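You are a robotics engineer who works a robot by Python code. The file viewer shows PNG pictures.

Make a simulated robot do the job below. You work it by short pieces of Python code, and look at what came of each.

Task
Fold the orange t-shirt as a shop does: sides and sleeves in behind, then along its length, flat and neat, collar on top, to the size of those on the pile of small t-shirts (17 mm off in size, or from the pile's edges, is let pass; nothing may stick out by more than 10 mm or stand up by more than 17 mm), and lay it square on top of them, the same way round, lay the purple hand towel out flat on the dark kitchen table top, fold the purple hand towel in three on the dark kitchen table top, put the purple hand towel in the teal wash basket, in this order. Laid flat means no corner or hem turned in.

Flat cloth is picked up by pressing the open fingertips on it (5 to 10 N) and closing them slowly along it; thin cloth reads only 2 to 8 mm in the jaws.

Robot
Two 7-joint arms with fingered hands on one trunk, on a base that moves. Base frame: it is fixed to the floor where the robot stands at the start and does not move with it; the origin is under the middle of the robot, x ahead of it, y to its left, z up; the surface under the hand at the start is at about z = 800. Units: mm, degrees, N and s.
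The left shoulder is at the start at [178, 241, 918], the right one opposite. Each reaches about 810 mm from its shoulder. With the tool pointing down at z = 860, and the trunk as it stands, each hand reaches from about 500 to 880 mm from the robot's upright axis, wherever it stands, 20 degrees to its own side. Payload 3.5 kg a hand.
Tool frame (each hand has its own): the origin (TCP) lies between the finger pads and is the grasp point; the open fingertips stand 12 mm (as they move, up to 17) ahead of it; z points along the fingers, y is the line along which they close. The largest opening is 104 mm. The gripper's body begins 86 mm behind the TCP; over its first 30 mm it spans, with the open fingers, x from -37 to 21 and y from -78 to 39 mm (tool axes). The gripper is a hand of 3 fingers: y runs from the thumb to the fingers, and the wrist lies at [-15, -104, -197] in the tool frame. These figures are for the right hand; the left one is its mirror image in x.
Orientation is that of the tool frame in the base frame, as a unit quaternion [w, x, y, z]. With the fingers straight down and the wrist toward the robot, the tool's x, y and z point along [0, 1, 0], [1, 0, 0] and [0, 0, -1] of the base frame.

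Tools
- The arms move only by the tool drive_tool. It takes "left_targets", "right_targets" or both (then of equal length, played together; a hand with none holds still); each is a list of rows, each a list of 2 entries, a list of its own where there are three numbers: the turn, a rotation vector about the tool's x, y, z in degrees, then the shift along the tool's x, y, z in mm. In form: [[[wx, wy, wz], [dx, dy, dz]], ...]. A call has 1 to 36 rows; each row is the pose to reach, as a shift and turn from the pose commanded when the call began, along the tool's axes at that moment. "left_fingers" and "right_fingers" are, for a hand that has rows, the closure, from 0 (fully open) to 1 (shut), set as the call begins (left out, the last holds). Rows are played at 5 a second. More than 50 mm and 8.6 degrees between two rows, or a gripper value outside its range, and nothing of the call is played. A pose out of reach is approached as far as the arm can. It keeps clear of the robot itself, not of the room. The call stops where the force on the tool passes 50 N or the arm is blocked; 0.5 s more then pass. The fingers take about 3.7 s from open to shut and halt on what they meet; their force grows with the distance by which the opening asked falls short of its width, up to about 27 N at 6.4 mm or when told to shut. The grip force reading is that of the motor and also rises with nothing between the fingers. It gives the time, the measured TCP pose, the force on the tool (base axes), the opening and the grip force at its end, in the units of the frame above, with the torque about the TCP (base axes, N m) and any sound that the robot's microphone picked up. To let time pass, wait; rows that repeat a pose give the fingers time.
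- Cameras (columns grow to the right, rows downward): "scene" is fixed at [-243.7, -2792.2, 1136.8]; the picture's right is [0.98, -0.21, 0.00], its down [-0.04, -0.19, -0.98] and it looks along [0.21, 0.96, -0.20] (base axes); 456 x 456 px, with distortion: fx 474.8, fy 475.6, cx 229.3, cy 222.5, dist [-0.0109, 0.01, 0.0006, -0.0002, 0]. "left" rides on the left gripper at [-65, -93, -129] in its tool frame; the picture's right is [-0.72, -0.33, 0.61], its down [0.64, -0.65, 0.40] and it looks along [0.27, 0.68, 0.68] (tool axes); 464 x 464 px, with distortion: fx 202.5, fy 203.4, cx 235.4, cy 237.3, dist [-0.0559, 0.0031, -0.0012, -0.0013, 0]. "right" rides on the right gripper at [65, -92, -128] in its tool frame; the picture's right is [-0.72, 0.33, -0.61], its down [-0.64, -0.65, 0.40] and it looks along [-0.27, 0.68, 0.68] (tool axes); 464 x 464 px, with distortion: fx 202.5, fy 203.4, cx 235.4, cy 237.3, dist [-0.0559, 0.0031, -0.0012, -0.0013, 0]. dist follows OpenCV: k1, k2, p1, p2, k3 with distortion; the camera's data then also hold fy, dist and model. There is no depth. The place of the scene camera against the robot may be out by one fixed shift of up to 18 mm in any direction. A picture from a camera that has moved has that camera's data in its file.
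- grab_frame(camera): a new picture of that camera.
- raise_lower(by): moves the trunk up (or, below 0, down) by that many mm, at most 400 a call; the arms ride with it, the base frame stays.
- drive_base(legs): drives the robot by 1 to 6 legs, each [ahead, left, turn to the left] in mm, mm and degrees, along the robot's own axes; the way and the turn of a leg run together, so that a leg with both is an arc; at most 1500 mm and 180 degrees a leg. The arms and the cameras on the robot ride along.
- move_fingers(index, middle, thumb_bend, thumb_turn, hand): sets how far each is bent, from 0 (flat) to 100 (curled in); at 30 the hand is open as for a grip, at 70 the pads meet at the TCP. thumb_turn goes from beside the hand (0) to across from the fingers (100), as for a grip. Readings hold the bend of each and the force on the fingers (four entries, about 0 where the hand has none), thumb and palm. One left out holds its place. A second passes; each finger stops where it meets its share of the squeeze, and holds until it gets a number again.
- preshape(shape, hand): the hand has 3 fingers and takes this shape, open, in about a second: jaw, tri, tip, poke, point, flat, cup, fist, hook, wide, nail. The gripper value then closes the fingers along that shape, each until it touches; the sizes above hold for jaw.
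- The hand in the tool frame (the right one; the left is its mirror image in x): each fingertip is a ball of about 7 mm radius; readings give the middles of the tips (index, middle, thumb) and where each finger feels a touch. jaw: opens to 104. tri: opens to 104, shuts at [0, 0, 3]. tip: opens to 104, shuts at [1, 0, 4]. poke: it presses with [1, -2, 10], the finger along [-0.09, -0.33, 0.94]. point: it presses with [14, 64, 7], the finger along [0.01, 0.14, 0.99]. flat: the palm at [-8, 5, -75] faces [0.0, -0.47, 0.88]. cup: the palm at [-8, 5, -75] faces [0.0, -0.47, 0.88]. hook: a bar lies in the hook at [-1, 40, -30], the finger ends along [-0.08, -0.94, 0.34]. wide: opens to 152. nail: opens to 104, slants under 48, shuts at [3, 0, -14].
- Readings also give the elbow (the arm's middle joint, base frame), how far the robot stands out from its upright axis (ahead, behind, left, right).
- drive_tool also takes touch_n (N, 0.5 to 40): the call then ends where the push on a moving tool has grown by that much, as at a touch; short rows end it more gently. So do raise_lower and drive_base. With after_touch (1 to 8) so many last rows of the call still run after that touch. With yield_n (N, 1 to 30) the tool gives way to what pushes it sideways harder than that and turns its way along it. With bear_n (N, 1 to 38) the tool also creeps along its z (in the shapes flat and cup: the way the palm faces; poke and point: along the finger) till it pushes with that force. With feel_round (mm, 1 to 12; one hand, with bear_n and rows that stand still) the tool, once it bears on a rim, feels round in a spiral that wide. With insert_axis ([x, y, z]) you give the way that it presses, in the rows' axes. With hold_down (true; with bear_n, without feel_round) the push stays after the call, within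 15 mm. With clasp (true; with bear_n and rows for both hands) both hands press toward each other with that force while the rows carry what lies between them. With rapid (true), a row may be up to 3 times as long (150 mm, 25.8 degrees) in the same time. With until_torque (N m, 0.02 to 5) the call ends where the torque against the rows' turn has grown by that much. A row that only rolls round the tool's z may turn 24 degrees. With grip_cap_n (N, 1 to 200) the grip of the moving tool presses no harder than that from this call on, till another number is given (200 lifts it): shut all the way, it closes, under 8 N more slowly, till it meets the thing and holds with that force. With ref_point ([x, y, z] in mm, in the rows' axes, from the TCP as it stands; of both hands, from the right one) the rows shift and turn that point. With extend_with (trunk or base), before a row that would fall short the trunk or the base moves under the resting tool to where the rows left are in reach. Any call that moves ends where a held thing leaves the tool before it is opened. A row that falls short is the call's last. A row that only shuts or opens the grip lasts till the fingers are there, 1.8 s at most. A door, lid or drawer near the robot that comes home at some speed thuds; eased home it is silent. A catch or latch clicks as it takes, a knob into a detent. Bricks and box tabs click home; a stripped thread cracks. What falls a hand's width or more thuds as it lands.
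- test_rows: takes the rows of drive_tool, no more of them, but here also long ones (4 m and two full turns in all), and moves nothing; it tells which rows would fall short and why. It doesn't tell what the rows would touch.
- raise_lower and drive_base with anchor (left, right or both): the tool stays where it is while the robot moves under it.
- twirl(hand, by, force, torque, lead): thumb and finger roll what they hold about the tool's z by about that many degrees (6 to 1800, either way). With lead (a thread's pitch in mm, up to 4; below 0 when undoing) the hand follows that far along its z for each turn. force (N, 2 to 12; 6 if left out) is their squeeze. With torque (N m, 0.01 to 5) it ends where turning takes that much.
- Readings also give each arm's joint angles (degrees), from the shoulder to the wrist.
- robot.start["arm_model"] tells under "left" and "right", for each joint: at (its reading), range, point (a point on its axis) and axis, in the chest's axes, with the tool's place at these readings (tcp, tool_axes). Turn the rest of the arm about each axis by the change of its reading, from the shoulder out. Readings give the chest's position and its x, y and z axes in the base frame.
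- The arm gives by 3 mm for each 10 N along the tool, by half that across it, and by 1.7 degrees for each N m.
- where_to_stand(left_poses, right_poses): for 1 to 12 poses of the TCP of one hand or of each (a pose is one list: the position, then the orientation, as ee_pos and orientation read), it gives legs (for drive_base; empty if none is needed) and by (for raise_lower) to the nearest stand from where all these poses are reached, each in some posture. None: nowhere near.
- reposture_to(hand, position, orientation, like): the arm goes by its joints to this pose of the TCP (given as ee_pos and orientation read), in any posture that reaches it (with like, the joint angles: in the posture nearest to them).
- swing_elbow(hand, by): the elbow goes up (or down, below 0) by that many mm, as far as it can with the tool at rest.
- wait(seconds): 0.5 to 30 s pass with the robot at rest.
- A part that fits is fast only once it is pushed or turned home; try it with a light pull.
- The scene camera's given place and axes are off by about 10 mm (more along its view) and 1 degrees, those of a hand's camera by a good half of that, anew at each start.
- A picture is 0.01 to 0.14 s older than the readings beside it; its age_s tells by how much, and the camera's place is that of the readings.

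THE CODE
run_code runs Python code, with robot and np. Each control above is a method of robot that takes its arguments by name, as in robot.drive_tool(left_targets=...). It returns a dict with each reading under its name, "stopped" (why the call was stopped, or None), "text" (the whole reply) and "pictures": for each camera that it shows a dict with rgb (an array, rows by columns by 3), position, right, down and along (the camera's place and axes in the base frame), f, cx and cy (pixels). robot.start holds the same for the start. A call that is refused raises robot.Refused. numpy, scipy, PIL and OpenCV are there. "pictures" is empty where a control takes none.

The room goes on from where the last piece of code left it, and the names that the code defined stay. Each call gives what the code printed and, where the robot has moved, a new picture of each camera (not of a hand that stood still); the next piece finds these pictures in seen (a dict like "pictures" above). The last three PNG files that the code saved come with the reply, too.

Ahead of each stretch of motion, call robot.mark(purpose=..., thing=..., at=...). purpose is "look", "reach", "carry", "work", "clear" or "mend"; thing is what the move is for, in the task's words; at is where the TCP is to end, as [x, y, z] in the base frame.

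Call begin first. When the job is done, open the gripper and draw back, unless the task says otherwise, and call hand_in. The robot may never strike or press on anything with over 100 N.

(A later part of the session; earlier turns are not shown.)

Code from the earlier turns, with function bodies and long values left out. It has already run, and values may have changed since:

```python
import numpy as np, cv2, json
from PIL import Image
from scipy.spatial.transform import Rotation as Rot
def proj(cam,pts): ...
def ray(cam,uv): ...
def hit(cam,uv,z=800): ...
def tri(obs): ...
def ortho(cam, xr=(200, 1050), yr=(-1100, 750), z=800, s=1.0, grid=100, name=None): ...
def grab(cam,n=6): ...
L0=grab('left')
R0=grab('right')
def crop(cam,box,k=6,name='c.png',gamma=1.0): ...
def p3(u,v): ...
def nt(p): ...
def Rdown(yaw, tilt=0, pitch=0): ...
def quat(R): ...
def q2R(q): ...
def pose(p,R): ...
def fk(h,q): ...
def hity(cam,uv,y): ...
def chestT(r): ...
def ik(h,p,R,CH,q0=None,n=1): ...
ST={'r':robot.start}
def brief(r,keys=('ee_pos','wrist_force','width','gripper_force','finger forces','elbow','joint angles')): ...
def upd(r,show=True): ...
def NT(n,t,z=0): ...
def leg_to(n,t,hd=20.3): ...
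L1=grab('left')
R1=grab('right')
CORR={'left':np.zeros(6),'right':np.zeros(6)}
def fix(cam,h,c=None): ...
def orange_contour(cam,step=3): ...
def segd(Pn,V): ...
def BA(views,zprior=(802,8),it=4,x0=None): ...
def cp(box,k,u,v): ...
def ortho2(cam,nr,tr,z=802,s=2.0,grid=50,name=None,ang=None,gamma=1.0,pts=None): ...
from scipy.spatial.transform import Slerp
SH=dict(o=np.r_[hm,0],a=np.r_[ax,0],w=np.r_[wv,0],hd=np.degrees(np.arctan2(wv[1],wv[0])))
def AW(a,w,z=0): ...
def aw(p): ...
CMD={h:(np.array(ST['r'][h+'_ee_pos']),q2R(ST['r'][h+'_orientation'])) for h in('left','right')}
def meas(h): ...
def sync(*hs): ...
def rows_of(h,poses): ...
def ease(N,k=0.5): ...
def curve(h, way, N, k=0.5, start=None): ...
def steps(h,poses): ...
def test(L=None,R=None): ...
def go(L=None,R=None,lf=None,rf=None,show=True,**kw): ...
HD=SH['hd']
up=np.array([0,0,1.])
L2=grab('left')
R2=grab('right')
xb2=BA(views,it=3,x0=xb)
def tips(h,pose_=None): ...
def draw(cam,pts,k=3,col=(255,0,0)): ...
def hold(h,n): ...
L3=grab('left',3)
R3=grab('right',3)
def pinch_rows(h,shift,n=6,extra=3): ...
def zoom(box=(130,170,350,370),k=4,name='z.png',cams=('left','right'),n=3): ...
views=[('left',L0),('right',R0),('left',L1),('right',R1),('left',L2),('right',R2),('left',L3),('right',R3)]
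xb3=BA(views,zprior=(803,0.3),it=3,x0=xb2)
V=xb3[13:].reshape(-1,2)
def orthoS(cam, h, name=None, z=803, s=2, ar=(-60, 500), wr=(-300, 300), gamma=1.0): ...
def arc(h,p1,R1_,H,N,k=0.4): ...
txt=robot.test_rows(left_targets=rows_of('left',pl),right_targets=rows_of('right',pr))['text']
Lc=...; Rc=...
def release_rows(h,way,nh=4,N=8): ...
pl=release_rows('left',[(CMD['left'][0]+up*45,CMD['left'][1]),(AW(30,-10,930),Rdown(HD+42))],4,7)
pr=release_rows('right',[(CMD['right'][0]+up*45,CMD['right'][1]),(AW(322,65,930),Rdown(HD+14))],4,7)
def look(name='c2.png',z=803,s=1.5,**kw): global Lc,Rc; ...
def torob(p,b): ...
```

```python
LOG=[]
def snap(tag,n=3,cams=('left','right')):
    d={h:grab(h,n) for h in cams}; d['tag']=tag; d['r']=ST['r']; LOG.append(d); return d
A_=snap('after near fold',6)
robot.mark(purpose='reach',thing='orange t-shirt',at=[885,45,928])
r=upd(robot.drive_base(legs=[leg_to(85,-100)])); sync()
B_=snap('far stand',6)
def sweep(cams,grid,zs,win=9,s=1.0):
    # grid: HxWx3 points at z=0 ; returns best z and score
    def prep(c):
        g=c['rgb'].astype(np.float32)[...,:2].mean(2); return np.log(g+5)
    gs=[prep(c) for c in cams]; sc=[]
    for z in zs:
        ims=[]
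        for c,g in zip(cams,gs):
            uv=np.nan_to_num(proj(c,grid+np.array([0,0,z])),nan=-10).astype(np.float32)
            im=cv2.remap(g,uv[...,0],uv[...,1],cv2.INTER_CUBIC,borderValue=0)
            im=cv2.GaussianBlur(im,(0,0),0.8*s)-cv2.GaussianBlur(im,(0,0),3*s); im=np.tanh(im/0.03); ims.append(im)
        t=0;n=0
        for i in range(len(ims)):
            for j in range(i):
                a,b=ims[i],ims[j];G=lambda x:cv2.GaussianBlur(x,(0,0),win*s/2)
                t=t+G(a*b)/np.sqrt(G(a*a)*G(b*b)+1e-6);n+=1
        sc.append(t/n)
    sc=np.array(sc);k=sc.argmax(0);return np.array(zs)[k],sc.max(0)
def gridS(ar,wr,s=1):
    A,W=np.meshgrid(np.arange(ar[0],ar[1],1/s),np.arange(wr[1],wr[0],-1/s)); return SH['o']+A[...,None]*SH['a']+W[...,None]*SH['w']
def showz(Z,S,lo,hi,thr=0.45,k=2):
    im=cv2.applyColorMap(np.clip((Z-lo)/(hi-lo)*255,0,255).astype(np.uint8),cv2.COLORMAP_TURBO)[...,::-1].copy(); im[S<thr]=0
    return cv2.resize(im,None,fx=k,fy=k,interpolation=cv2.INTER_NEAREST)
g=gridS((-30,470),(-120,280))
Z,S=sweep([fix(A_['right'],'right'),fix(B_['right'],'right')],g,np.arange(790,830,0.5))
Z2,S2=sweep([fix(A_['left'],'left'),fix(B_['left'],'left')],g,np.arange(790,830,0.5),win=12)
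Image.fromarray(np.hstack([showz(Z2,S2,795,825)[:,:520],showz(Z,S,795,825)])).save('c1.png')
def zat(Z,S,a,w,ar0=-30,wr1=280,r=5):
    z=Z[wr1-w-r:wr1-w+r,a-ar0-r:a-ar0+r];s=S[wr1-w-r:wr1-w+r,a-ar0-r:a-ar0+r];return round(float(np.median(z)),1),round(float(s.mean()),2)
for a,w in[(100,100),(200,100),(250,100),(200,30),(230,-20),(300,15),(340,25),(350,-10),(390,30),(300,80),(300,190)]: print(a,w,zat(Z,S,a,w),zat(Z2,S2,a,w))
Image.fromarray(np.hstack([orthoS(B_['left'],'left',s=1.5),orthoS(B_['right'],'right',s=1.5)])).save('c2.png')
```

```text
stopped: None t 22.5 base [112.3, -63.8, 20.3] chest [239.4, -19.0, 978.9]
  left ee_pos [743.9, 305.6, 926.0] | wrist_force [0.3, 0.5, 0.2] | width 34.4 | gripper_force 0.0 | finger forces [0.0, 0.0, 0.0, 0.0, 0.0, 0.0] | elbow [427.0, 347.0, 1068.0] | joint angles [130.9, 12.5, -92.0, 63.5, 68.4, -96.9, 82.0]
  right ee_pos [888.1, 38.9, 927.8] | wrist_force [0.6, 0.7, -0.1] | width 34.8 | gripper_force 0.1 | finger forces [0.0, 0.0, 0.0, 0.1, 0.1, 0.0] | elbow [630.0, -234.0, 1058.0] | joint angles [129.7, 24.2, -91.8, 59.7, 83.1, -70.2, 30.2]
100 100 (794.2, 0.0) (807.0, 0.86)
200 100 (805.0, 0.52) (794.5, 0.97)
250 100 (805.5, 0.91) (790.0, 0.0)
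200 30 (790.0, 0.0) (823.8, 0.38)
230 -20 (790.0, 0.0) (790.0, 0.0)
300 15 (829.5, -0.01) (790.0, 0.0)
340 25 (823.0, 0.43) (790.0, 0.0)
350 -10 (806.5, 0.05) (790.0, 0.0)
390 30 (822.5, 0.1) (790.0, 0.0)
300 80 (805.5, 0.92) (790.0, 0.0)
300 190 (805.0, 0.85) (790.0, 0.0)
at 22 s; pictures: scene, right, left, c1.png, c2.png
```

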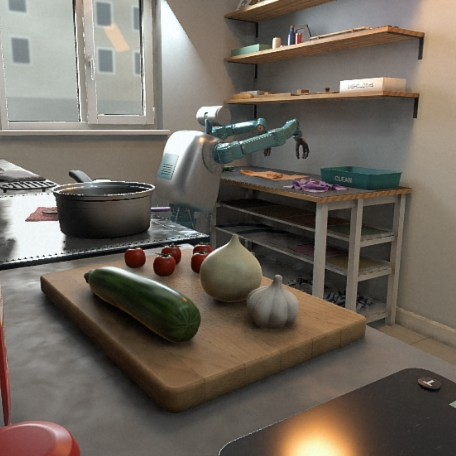

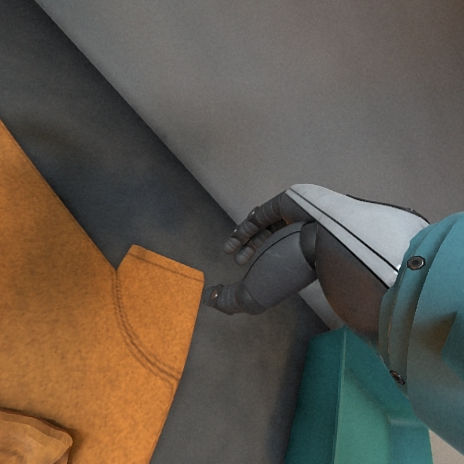

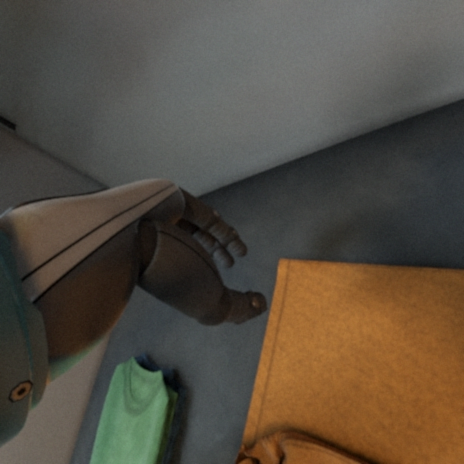

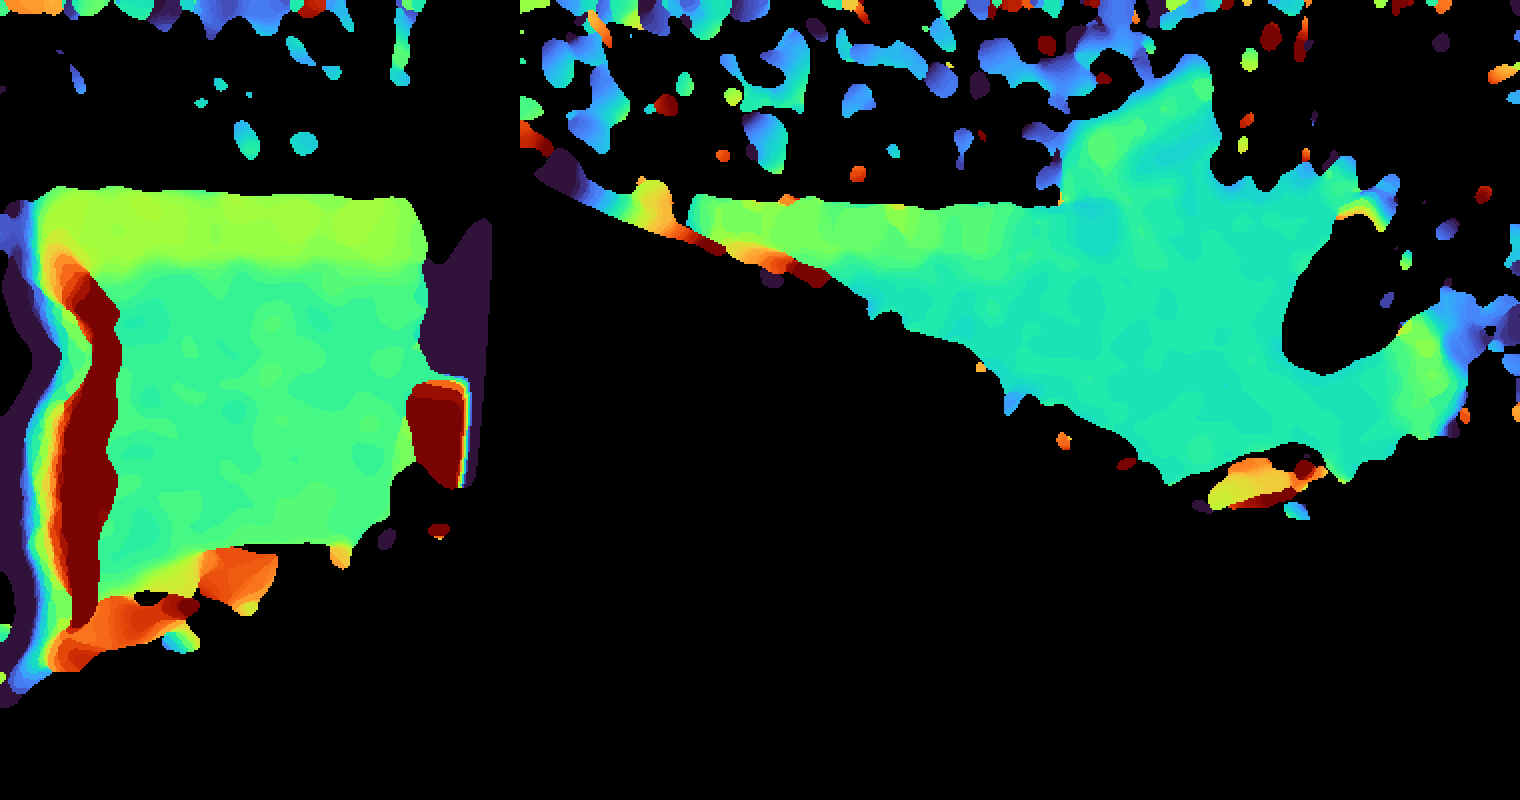

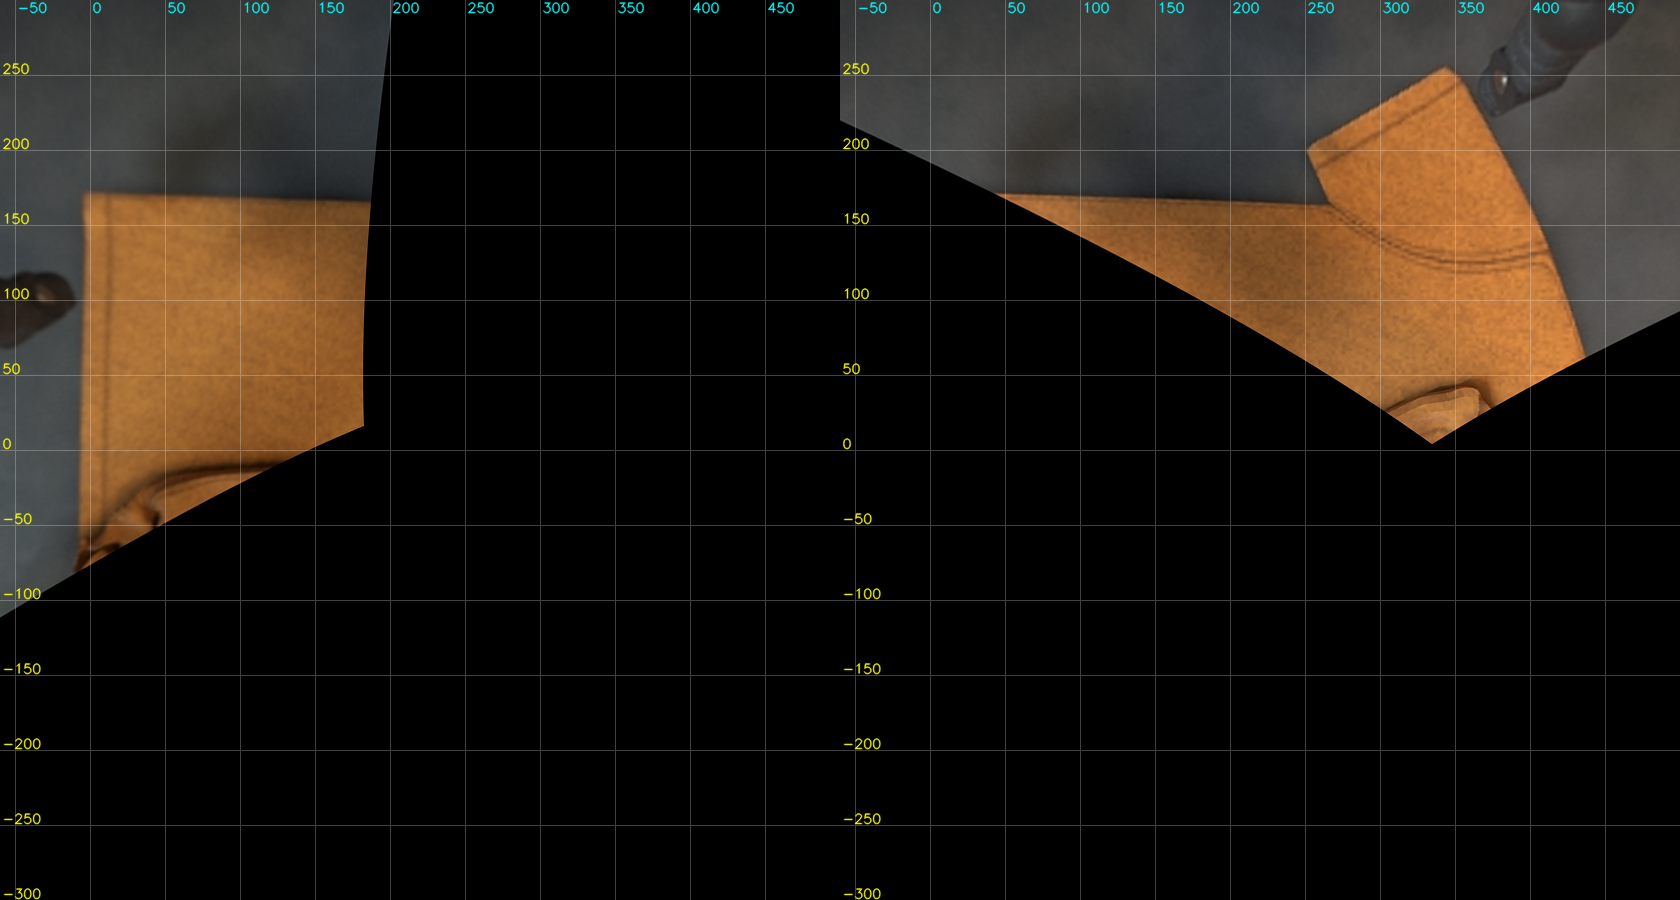

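```python
def dirv(yaw): return np.array([np.cos(np.radians(yaw)),np.sin(np.radians(yaw)),0])
sL=AW(56,-66,0)-9*dirv(HD+45); sR=AW(335,-24,0)-9*dirv(HD+17)
pl=curve('left',[(sL+up*880,Rdown(HD+45)),(sL+up*850,Rdown(HD+45))],8); pr=curve('right',[(sR+up*880,Rdown(HD+17)),(sR+up*850,Rdown(HD+17))],8)
print(steps('left',pl),steps('right',pr))
txt=robot.test_rows(left_targets=rows_of('left',pl+[(sL+up*822,Rdown(HD+45))]),right_targets=rows_of('right',pr+[(sR+up*822,Rdown(HD+17))]))['text'];print(txt)
def heights(pairs,ar=(-30,470),wr=(-120,280),zs=np.arange(795,840,0.5),win=7):
    g=gridS(ar,wr); return sweep([fix(d[h],h) for d,h in pairs],g,zs,win=win)
if 'fall short' not in txt:
    robot.mark(purpose='mend',thing='orange t-shirt',at=[float(v) for v in sR+up*823])
    r=go(pl,pr,lf=0.92,rf=0.92)
    C_=snap('hover plow',6)
    Z,S=heights([(A_,'right'),(C_,'right')]);Z2,S2=heights([(A_,'left'),(C_,'left')],win=9)
    Image.fromarray(np.hstack([showz(Z2,S2,800,825)[:,:520],showz(Z,S,800,825)])).save('c1.png')
    for a,w in[(30,-45),(40,-50),(60,-60),(70,-40),(100,-40),(100,-15),(100,-70),(100,50),(200,-40),(230,-20),(280,-10),(300,10),(340,15),(335,-25),(350,-10),(300,-50),(390,30),(300,80)]: print(a,w,zat(Z,S,a,w,r=3),zat(Z2,S2,a,w,r=3))
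    Image.fromarray(np.hstack([orthoS(C_['left'],'left',s=3,z=814,ar=(-50,200),wr=(-120,120)),orthoS(A_['right'],'right',s=3,z=814,ar=(200,460),wr=(-120,120))])).save('c2.png')
```

```text
(np.float64(42.8477646799219), np.float64(0.5730726281882288)) (np.float64(49.80188657088208), np.float64(0.6143214427029398))
every row is in reach
left fingertips at the last pose, as now bent (base frame): [[587.0, 256.0, 818.0], [572.0, 264.0, 818.0], [555.0, 215.0, 819.0]]
right fingertips at the last pose, as now bent (base frame): [[693.0, -2.0, 818.0], [702.0, -17.0, 818.0], [652.0, -34.0, 819.0]]
stopped: None t 24.5 base [112.8, -63.7, 20.3] chest [239.5, -18.9, 978.5]
  left ee_pos [568.8, 237.5, 850.7] | wrist_force [-0.1, 0.3, -0.6] | width 7.6 | gripper_force 0.1 | finger forces [0.0, 0.1, 0.0, 0.1, 0.0, 0.0] | elbow [374.0, 397.0, 1103.0] | joint angles [141.1, 25.2, -104.9, 119.5, 83.2, -99.4, 128.2]
  right ee_pos [674.7, -20.6, 850.2] | wrist_force [0.9, 0.1, 0.4] | width 8.8 | gripper_force 0.0 | finger forces [0.2, 0.1, 0.0, 0.0, 0.0, 0.0] | elbow [606.0, -368.0, 1039.0] | joint angles [131.3, 50.3, -95.1, 128.8, 70.8, -76.3, 71.3]
30 -45 (795.0, 0.0) (825.0, 0.2)
40 -50 (795.0, 0.0) (817.5, 0.26)
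60 -60 (795.0, 0.0) (819.5, 0.59)
70 -40 (795.0, 0.0) (825.0, 0.55)
100 -40 (795.0, 0.0) (811.0, 0.92)
100 -15 (797.0, 0.0) (810.8, 0.62)
100 -70 (795.0, 0.0) (817.0, 0.83)
100 50 (804.0, 0.83) (806.5, 0.96)
200 -40 (819.5, 0.2) (805.0, 0.0)
230 -20 (811.2, 0.82) (795.0, 0.0)
280 -10 (824.0, 0.69) (795.0, 0.0)
300 10 (820.5, 0.8) (795.0, 0.0)
340 15 (807.2, 0.55) (795.0, 0.0)
335 -25 (810.0, 0.88) (795.0, 0.0)
350 -10 (816.5, 0.21) (795.0, 0.0)
300 -50 (811.0, 0.84) (795.0, 0.0)
390 30 (830.0, 0.39) (795.0, 0.0)
300 80 (805.0, 0.91) (795.0, 0.0)
at 24 s; pictures: scene, right, left, c1.png, c2.png
```

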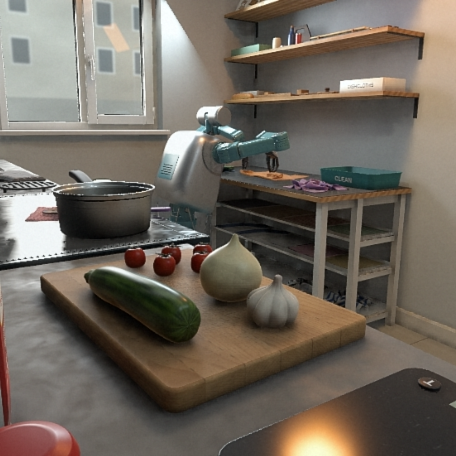

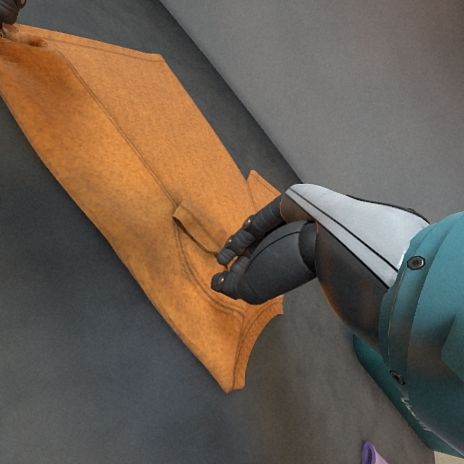

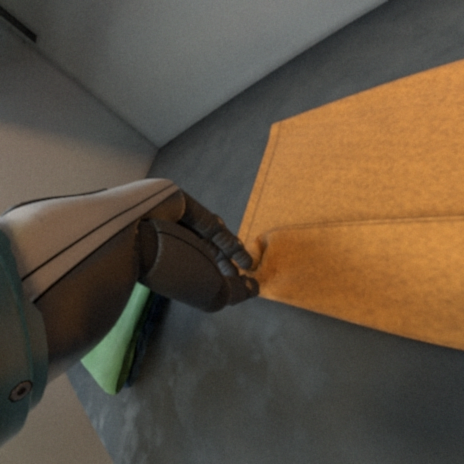

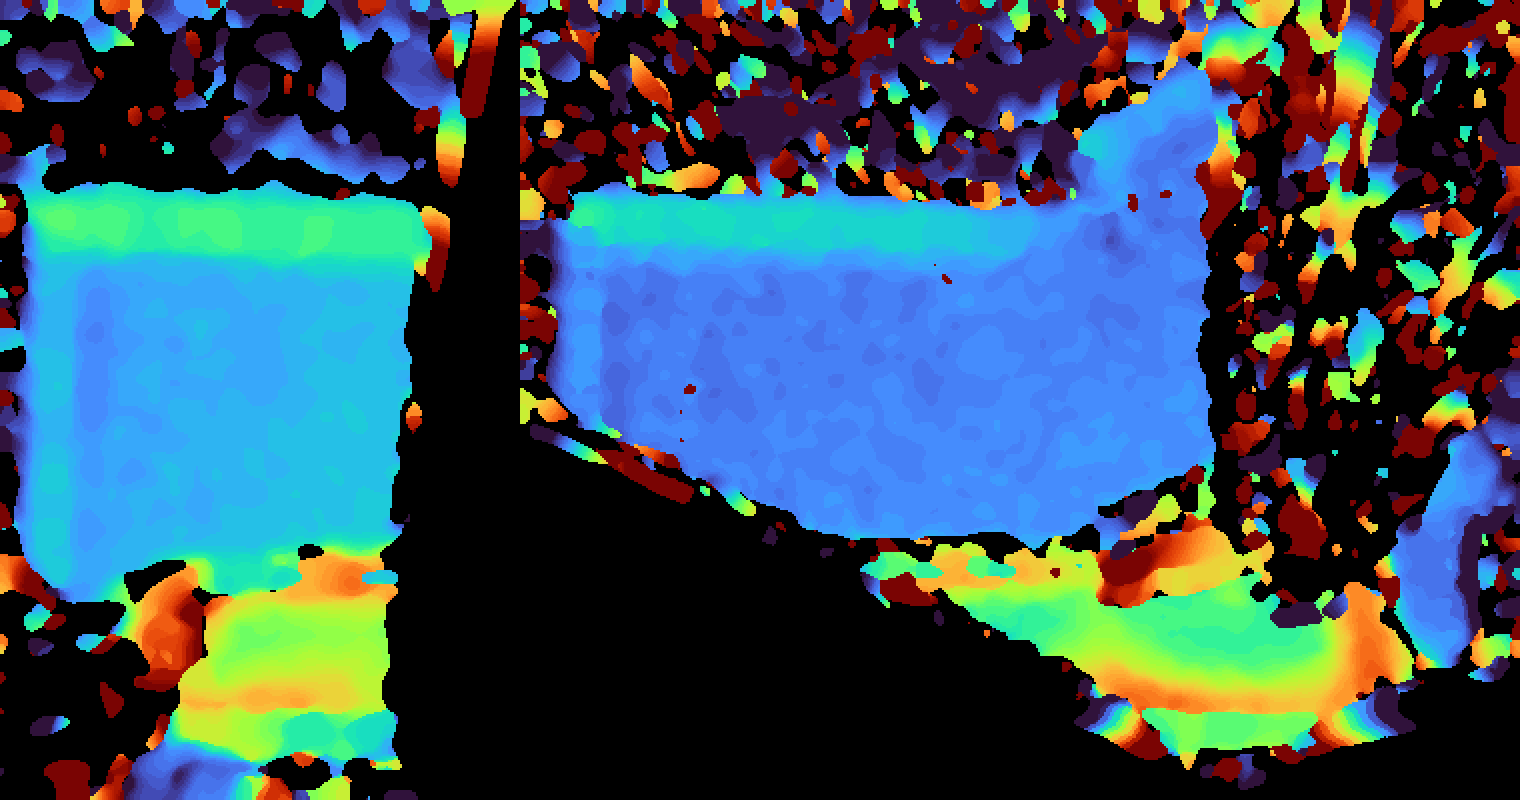

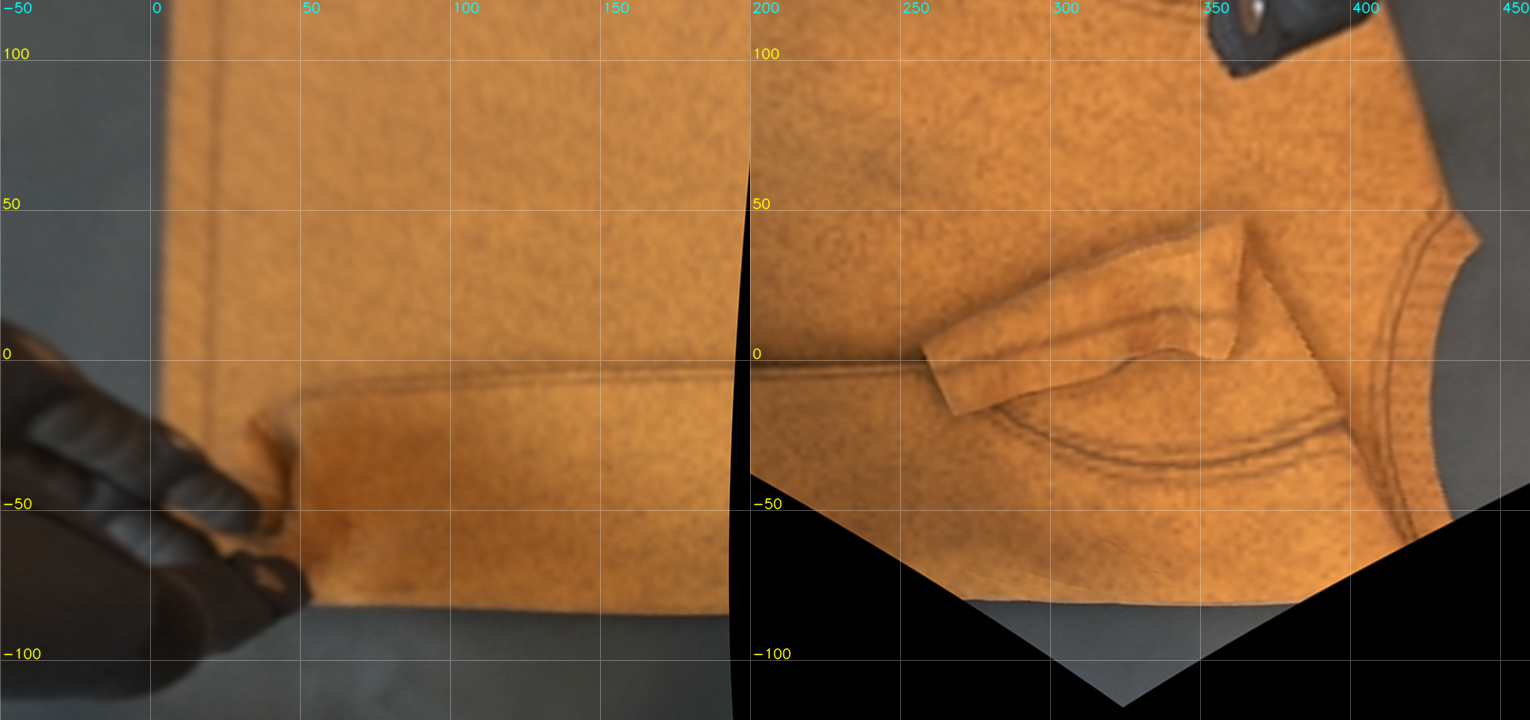

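```python
def stroke(h,z,L,n=12,lift=30):
    p,R=CMD[h]; d=R[:,1].copy(); d[2]=0; d/=np.linalg.norm(d); p0=np.r_[p[:2],z]
    out=[(p0+up*(p[2]-z)*f,R) for f in(0.6,0.25,0.05)]
    out+=[(p0+d*L*(i+1)/n,R) for i in range(n)]
    out+=[(p0+d*(L+8*j)+up*lift*f,R) for j,f in((1,.25),(2,.7),(2.5,1))]
    return out
robot.mark(purpose='mend',thing='orange t-shirt',at=[float(v) for v in AW(300,80,852)])
r=go(stroke('left',825,85),stroke('right',823,105))
D_=snap('after plow',4)
def views(d,name='c1.png',k=2): Image.fromarray(np.hstack([cv2.resize(d[h]['rgb'],None,fx=k,fy=k,interpolation=cv2.INTER_CUBIC) for h in('left','right')])).save(name)
views(D_)
Image.fromarray(np.hstack([orthoS(D_['left'],'left',s=2.5,z=810,ar=(-50,200),wr=(-120,200)),orthoS(D_['right'],'right',s=2.5,z=810,ar=(0,460),wr=(-120,200))])).save('c2.png')
```

```text
stopped: None t 28.5 base [112.8, -63.7, 20.3] chest [238.8, -19.3, 980.2]
  left ee_pos [622.8, 327.4, 856.0] | wrist_force [0.3, -0.5, 0.4] | width 7.6 | gripper_force 0.1 | finger forces [0.0, 0.0, 0.1, 0.1, 0.1, 0.0] | elbow [349.0, 430.0, 1090.0] | joint angles [139.9, 33.1, -109.9, 106.6, 76.0, -92.0, 108.9]
  right ee_pos [781.6, 44.6, 854.2] | wrist_force [0.0, 0.0, -0.5] | width 8.8 | gripper_force 0.0 | finger forces [0.0, 0.0, 0.1, 0.0, 0.1, 0.1] | elbow [630.0, -294.0, 1039.0] | joint angles [127.2, 35.7, -96.2, 97.2, 72.9, -68.2, 55.5]
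at 28 s; pictures: scene, right, left, c1.png, c2.png
```

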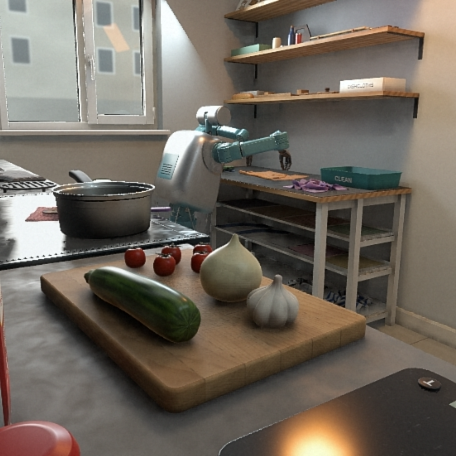

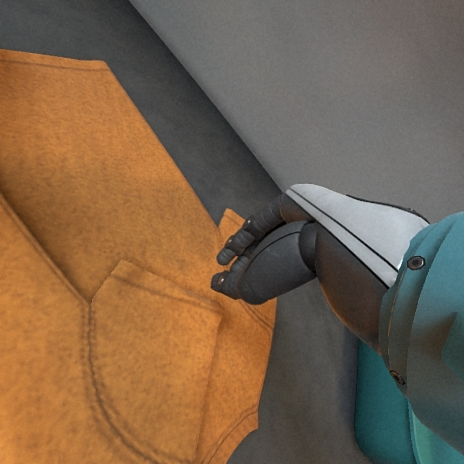

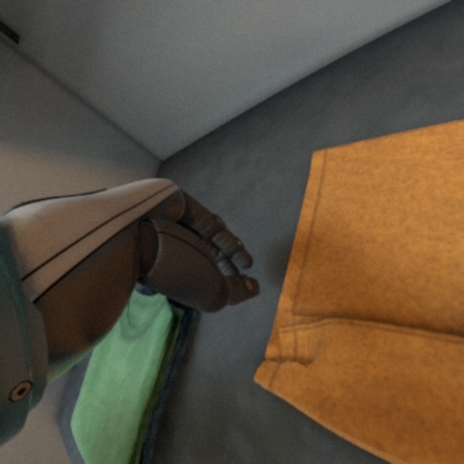

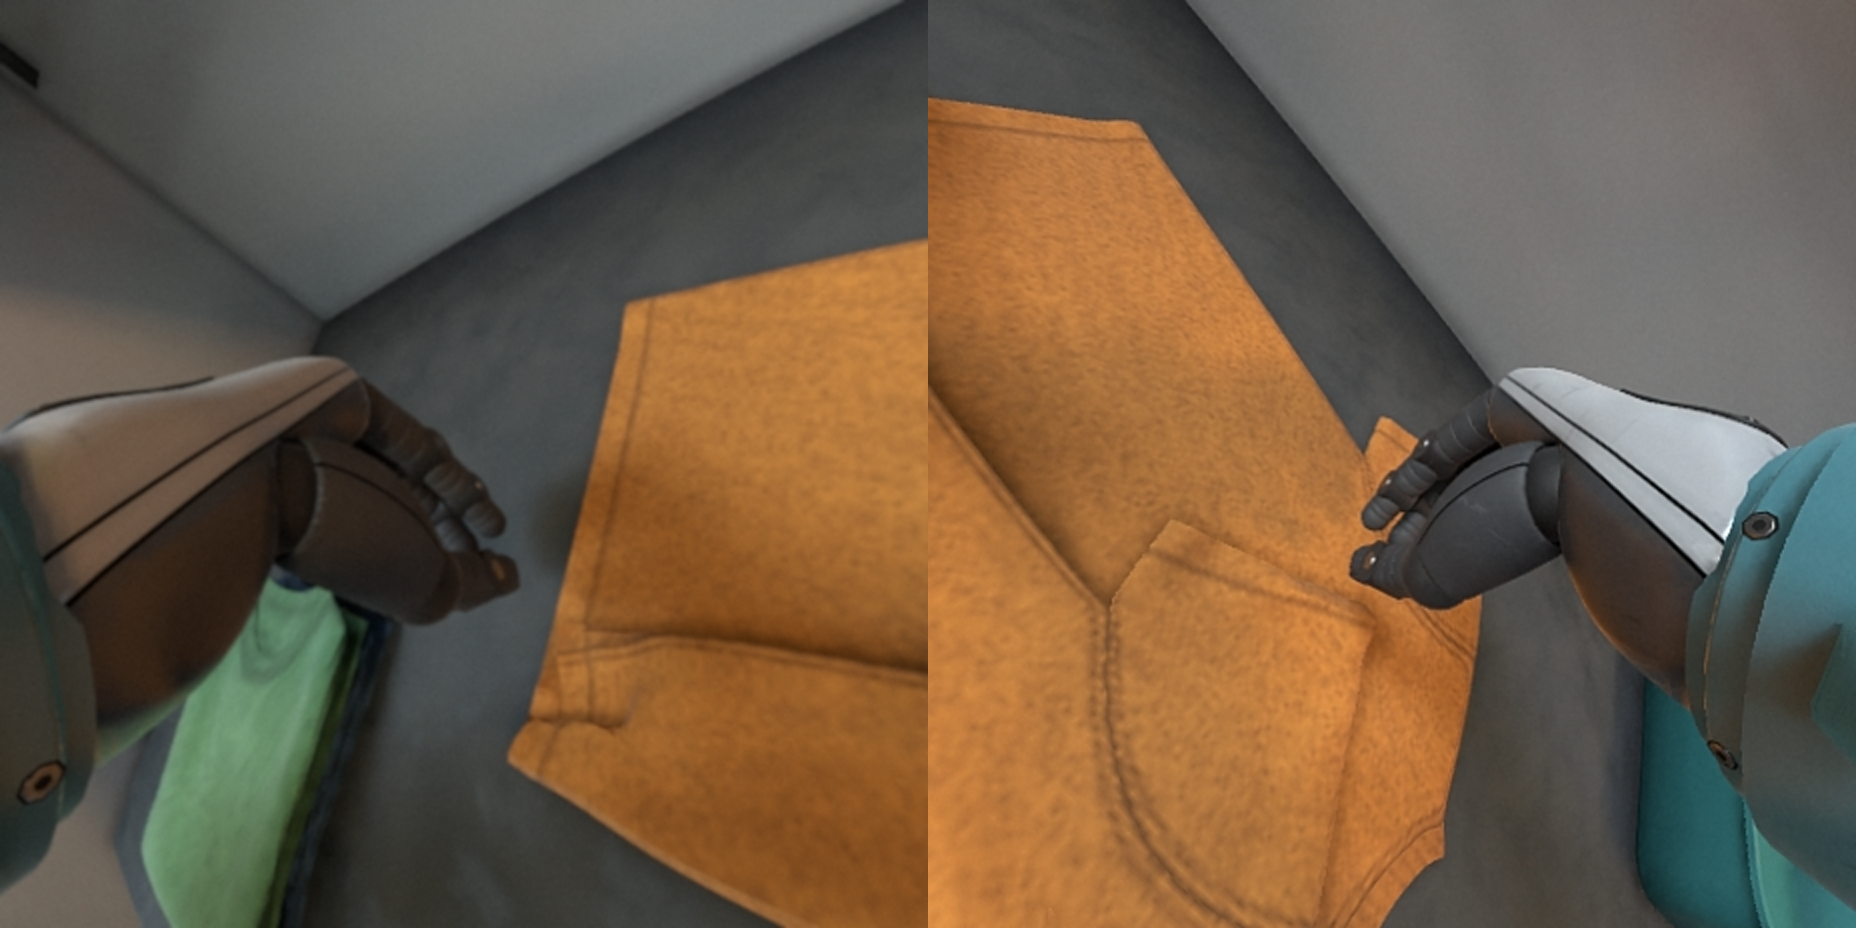

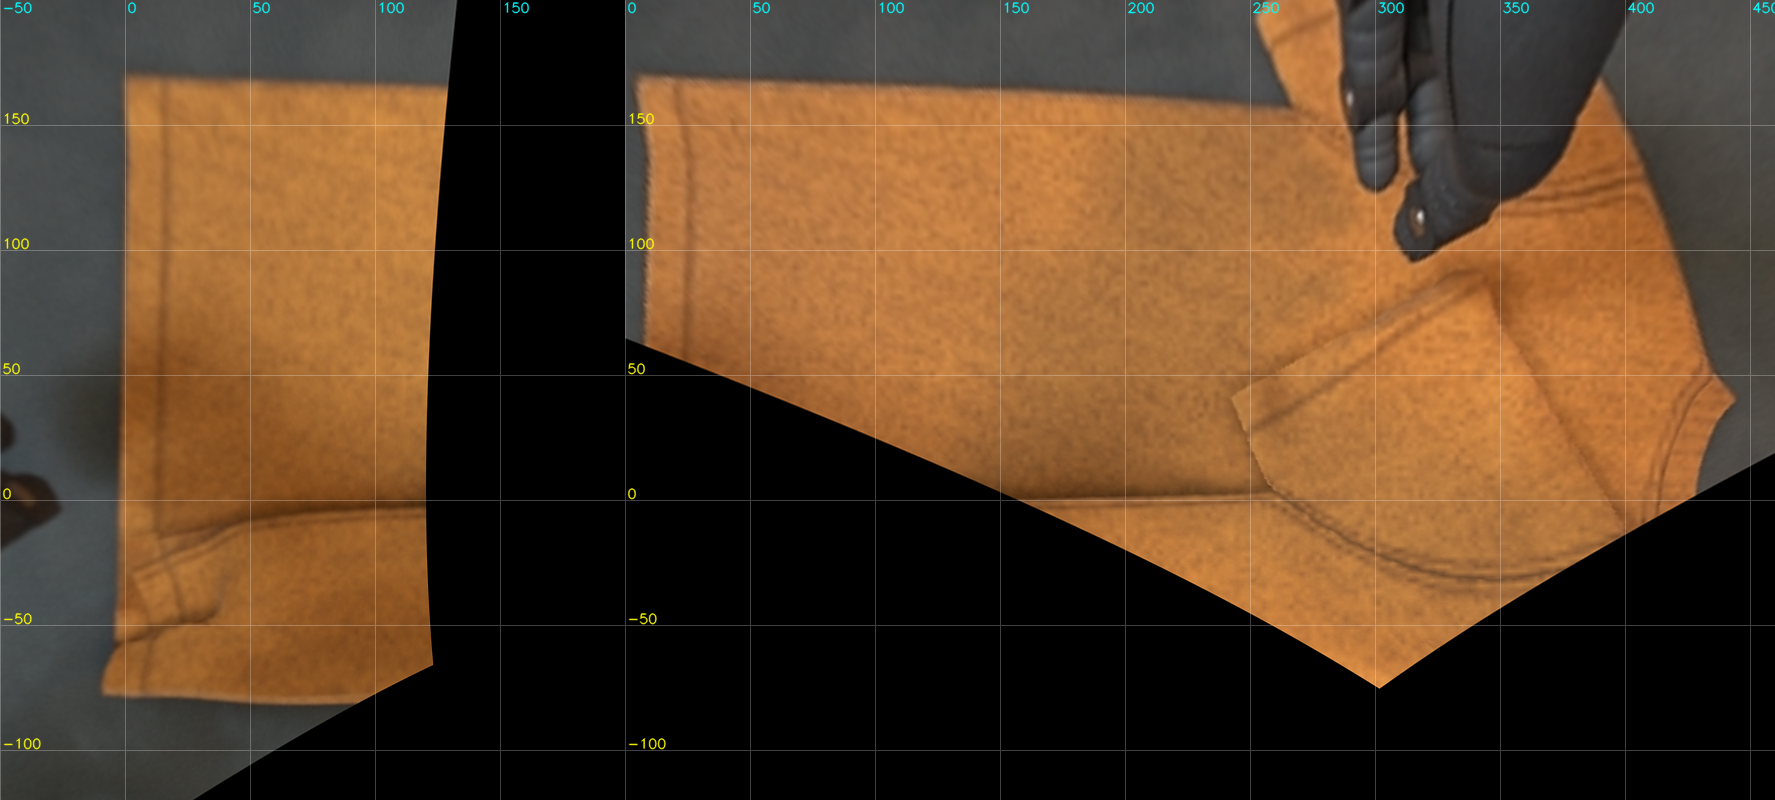

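```python
Image.fromarray(np.vstack([orthoS(C_['right'],'right',s=3,z=806,ar=(-30,480),wr=(-110,60)),orthoS(D_['right'],'right',s=3,z=806,ar=(-30,480),wr=(-110,190))])).save('c2.png')
crop(C_['right'],(170,270,300,410),8,'c1.png')
```

```text
at 28 s; pictures: c2.png, c1.png
```

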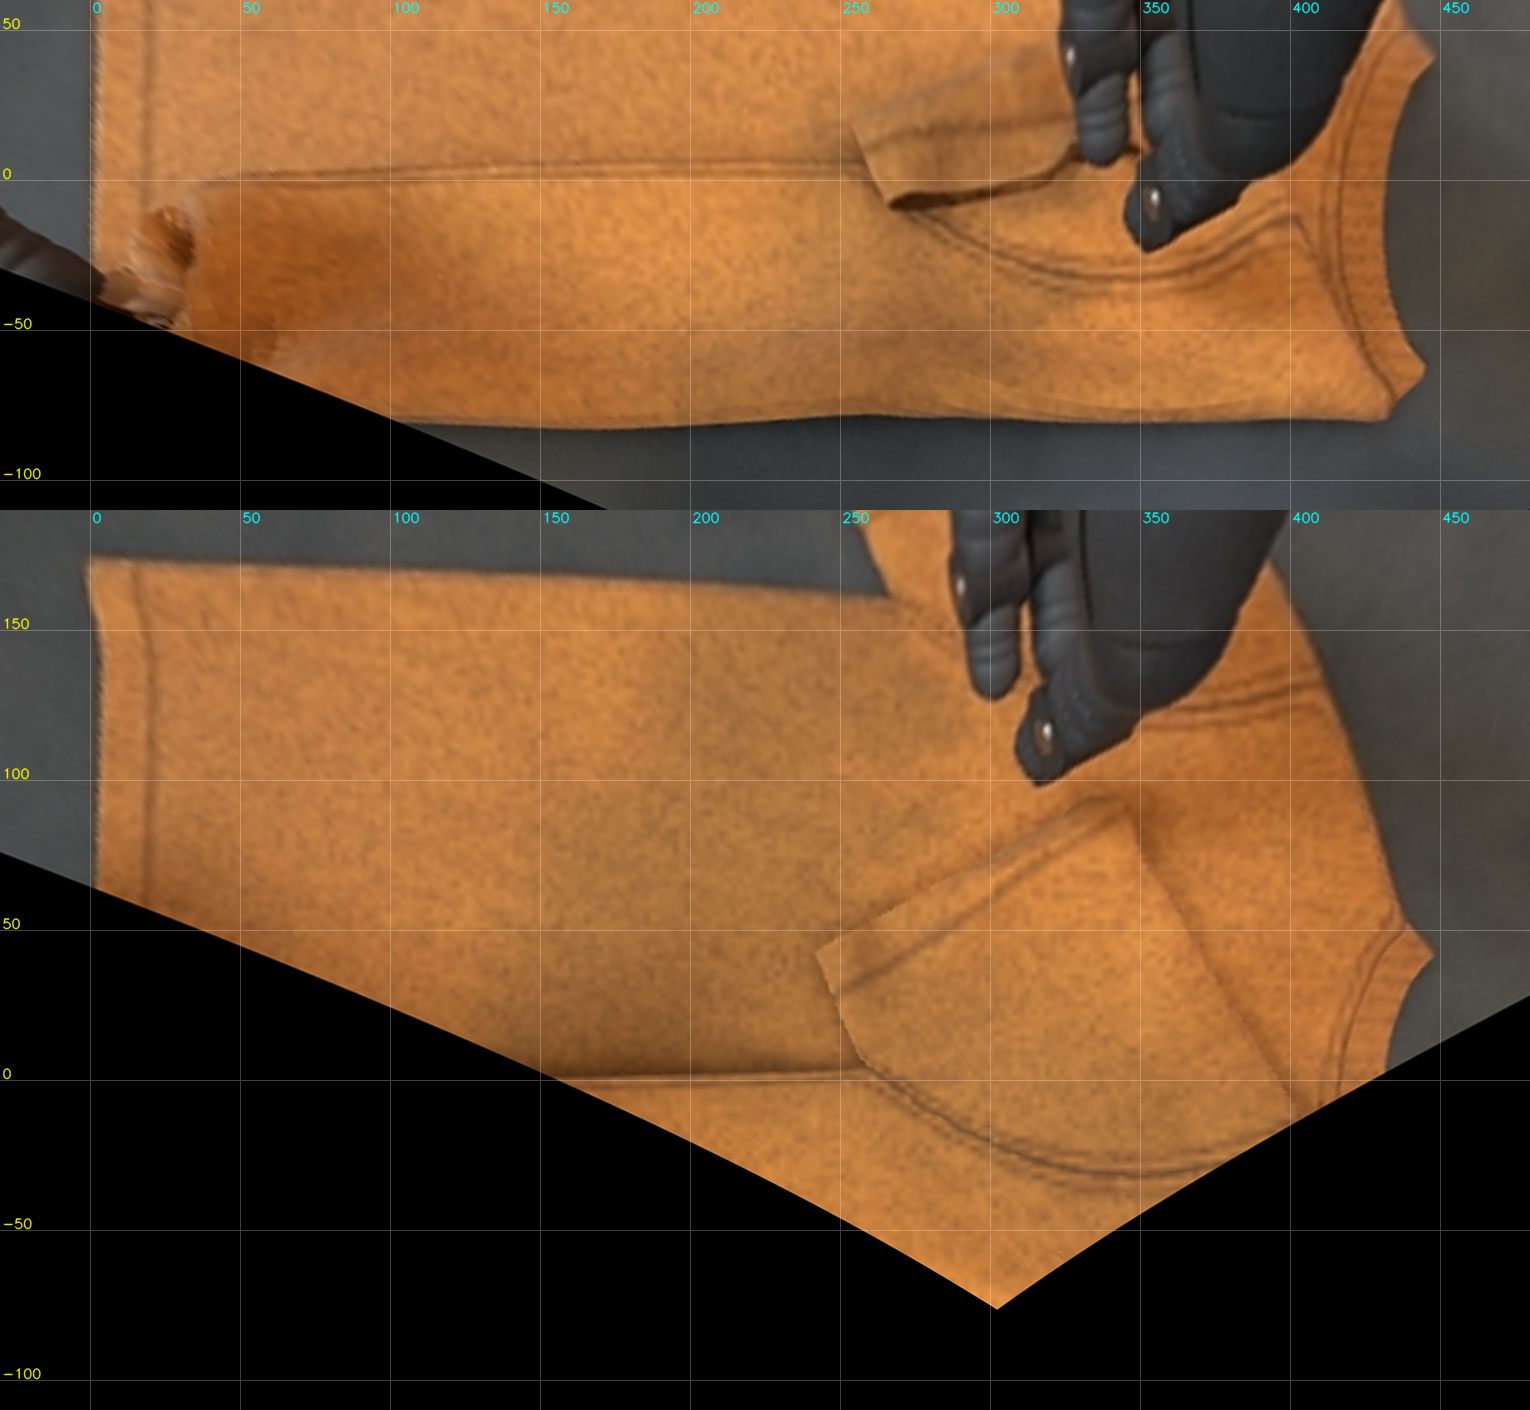

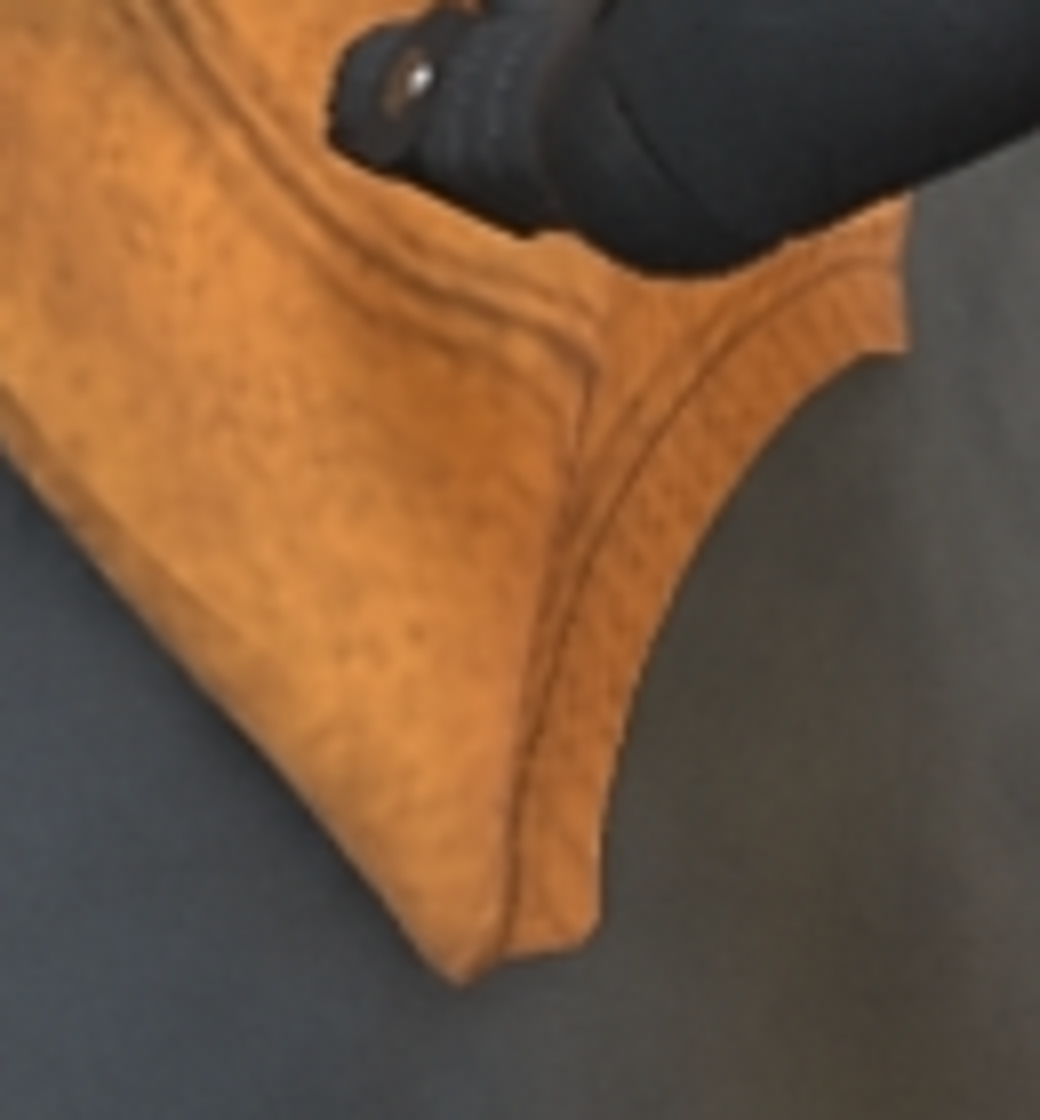

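```python
tR=AW(335,-3,0); tL=AW(14,-71,0)
RR=Rdown(HD+17); RL=Rdown(HD)
pl=curve('left',[(tL+up*848,RL),(tL+up*830,RL)],8)+[(tL+up*830,RL)]*3
pr=curve('right',[(tR+up*846,RR),(tR+up*826,RR)],8)+[(tR+up*826,RR)]*3
print(steps('left',pl),steps('right',pr))
robot.mark(purpose='mend',thing='orange t-shirt',at=[float(v) for v in tR+up*820])
r=go(pl,pr); print(r.get('right_mean force'),r.get('left_mean force'))
E_=snap('before ease',4)
pr=[(tR+up*z,RR) for z in(823,820,820,820,820)]
pl=[(tL+up*z,RL) for z in(827,824,824,824,824)]
r=go(pl,pr); print(r.get('right_mean force'),r.get('left_mean force'),r['right_fingertips'],r['left_fingertips'])
F_=snap('touch ease',4); views(F_)
Image.fromarray(np.hstack([orthoS(F_['left'],'left',s=2.5,z=810,ar=(-50,200),wr=(-120,200)),orthoS(F_['right'],'right',s=2.5,z=810,ar=(0,460),wr=(-120,200))])).save('c2.png')
```

```text
(np.float64(17.15579782468409), np.float64(7.881893138316249)) (np.float64(22.411544438484583), np.float64(7.54813841872579e-15))
stopped: None t 30.7 base [112.8, -63.7, 20.3] chest [239.5, -19.0, 979.1]
  left ee_pos [558.3, 284.4, 830.5] | wrist_force [0.6, 0.7, -0.3] | width 7.6 | gripper_force 0.1 | finger forces [0.0, 0.1, 0.0, 0.0, 0.0, 0.1] | elbow [273.0, 486.0, 1058.0] | joint angles [138.9, 52.0, -107.7, 131.3, 68.6, -71.6, 77.9]
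  right ee_pos [703.1, -10.4, 826.7] | wrist_force [0.1, 0.4, 0.2] | width 8.8 | gripper_force 0.1 | finger forces [0.0, 0.1, 0.0, 0.0, 0.1, 0.0] | elbow [613.0, -358.0, 1027.0] | joint angles [127.6, 48.5, -97.3, 123.1, 66.7, -72.4, 68.8]
[0.21, 0.33, 0.15] [0.21, 0.41, -0.2]
stopped: None t 31.8 base [112.8, -63.7, 20.3] chest [239.5, -19.0, 979.1]
  left ee_pos [558.3, 284.3, 824.3] | wrist_force [0.4, 0.2, 0.0] | width 7.6 | gripper_force 0.0 | finger forces [0.0, 0.0, 0.0, 0.0, 0.0, 0.1] | elbow [275.0, 486.0, 1055.0] | joint angles [138.0, 52.0, -108.1, 131.5, 67.3, -71.4, 78.5]
  right ee_pos [702.9, -10.2, 820.4] | wrist_force [0.7, 0.5, -0.7] | width 8.8 | gripper_force 0.0 | finger forces [0.0, 0.0, 0.0, 0.1, 0.0, 0.1] | elbow [614.0, -358.0, 1024.0] | joint angles [126.8, 48.5, -97.7, 123.3, 65.6, -72.0, 69.3]
[0.6, 0.27, -0.39] [0.38, 0.25, -0.1] [[5.2, 11.3, 4.0], [-10.1, 11.5, 4.3], [0.1, -11.6, 2.7]] [[-6.1, 11.0, 4.5], [10.2, 11.0, 4.9], [0.5, -12.0, 2.2]]
at 32 s; pictures: scene, right, left, c1.png, c2.png
```

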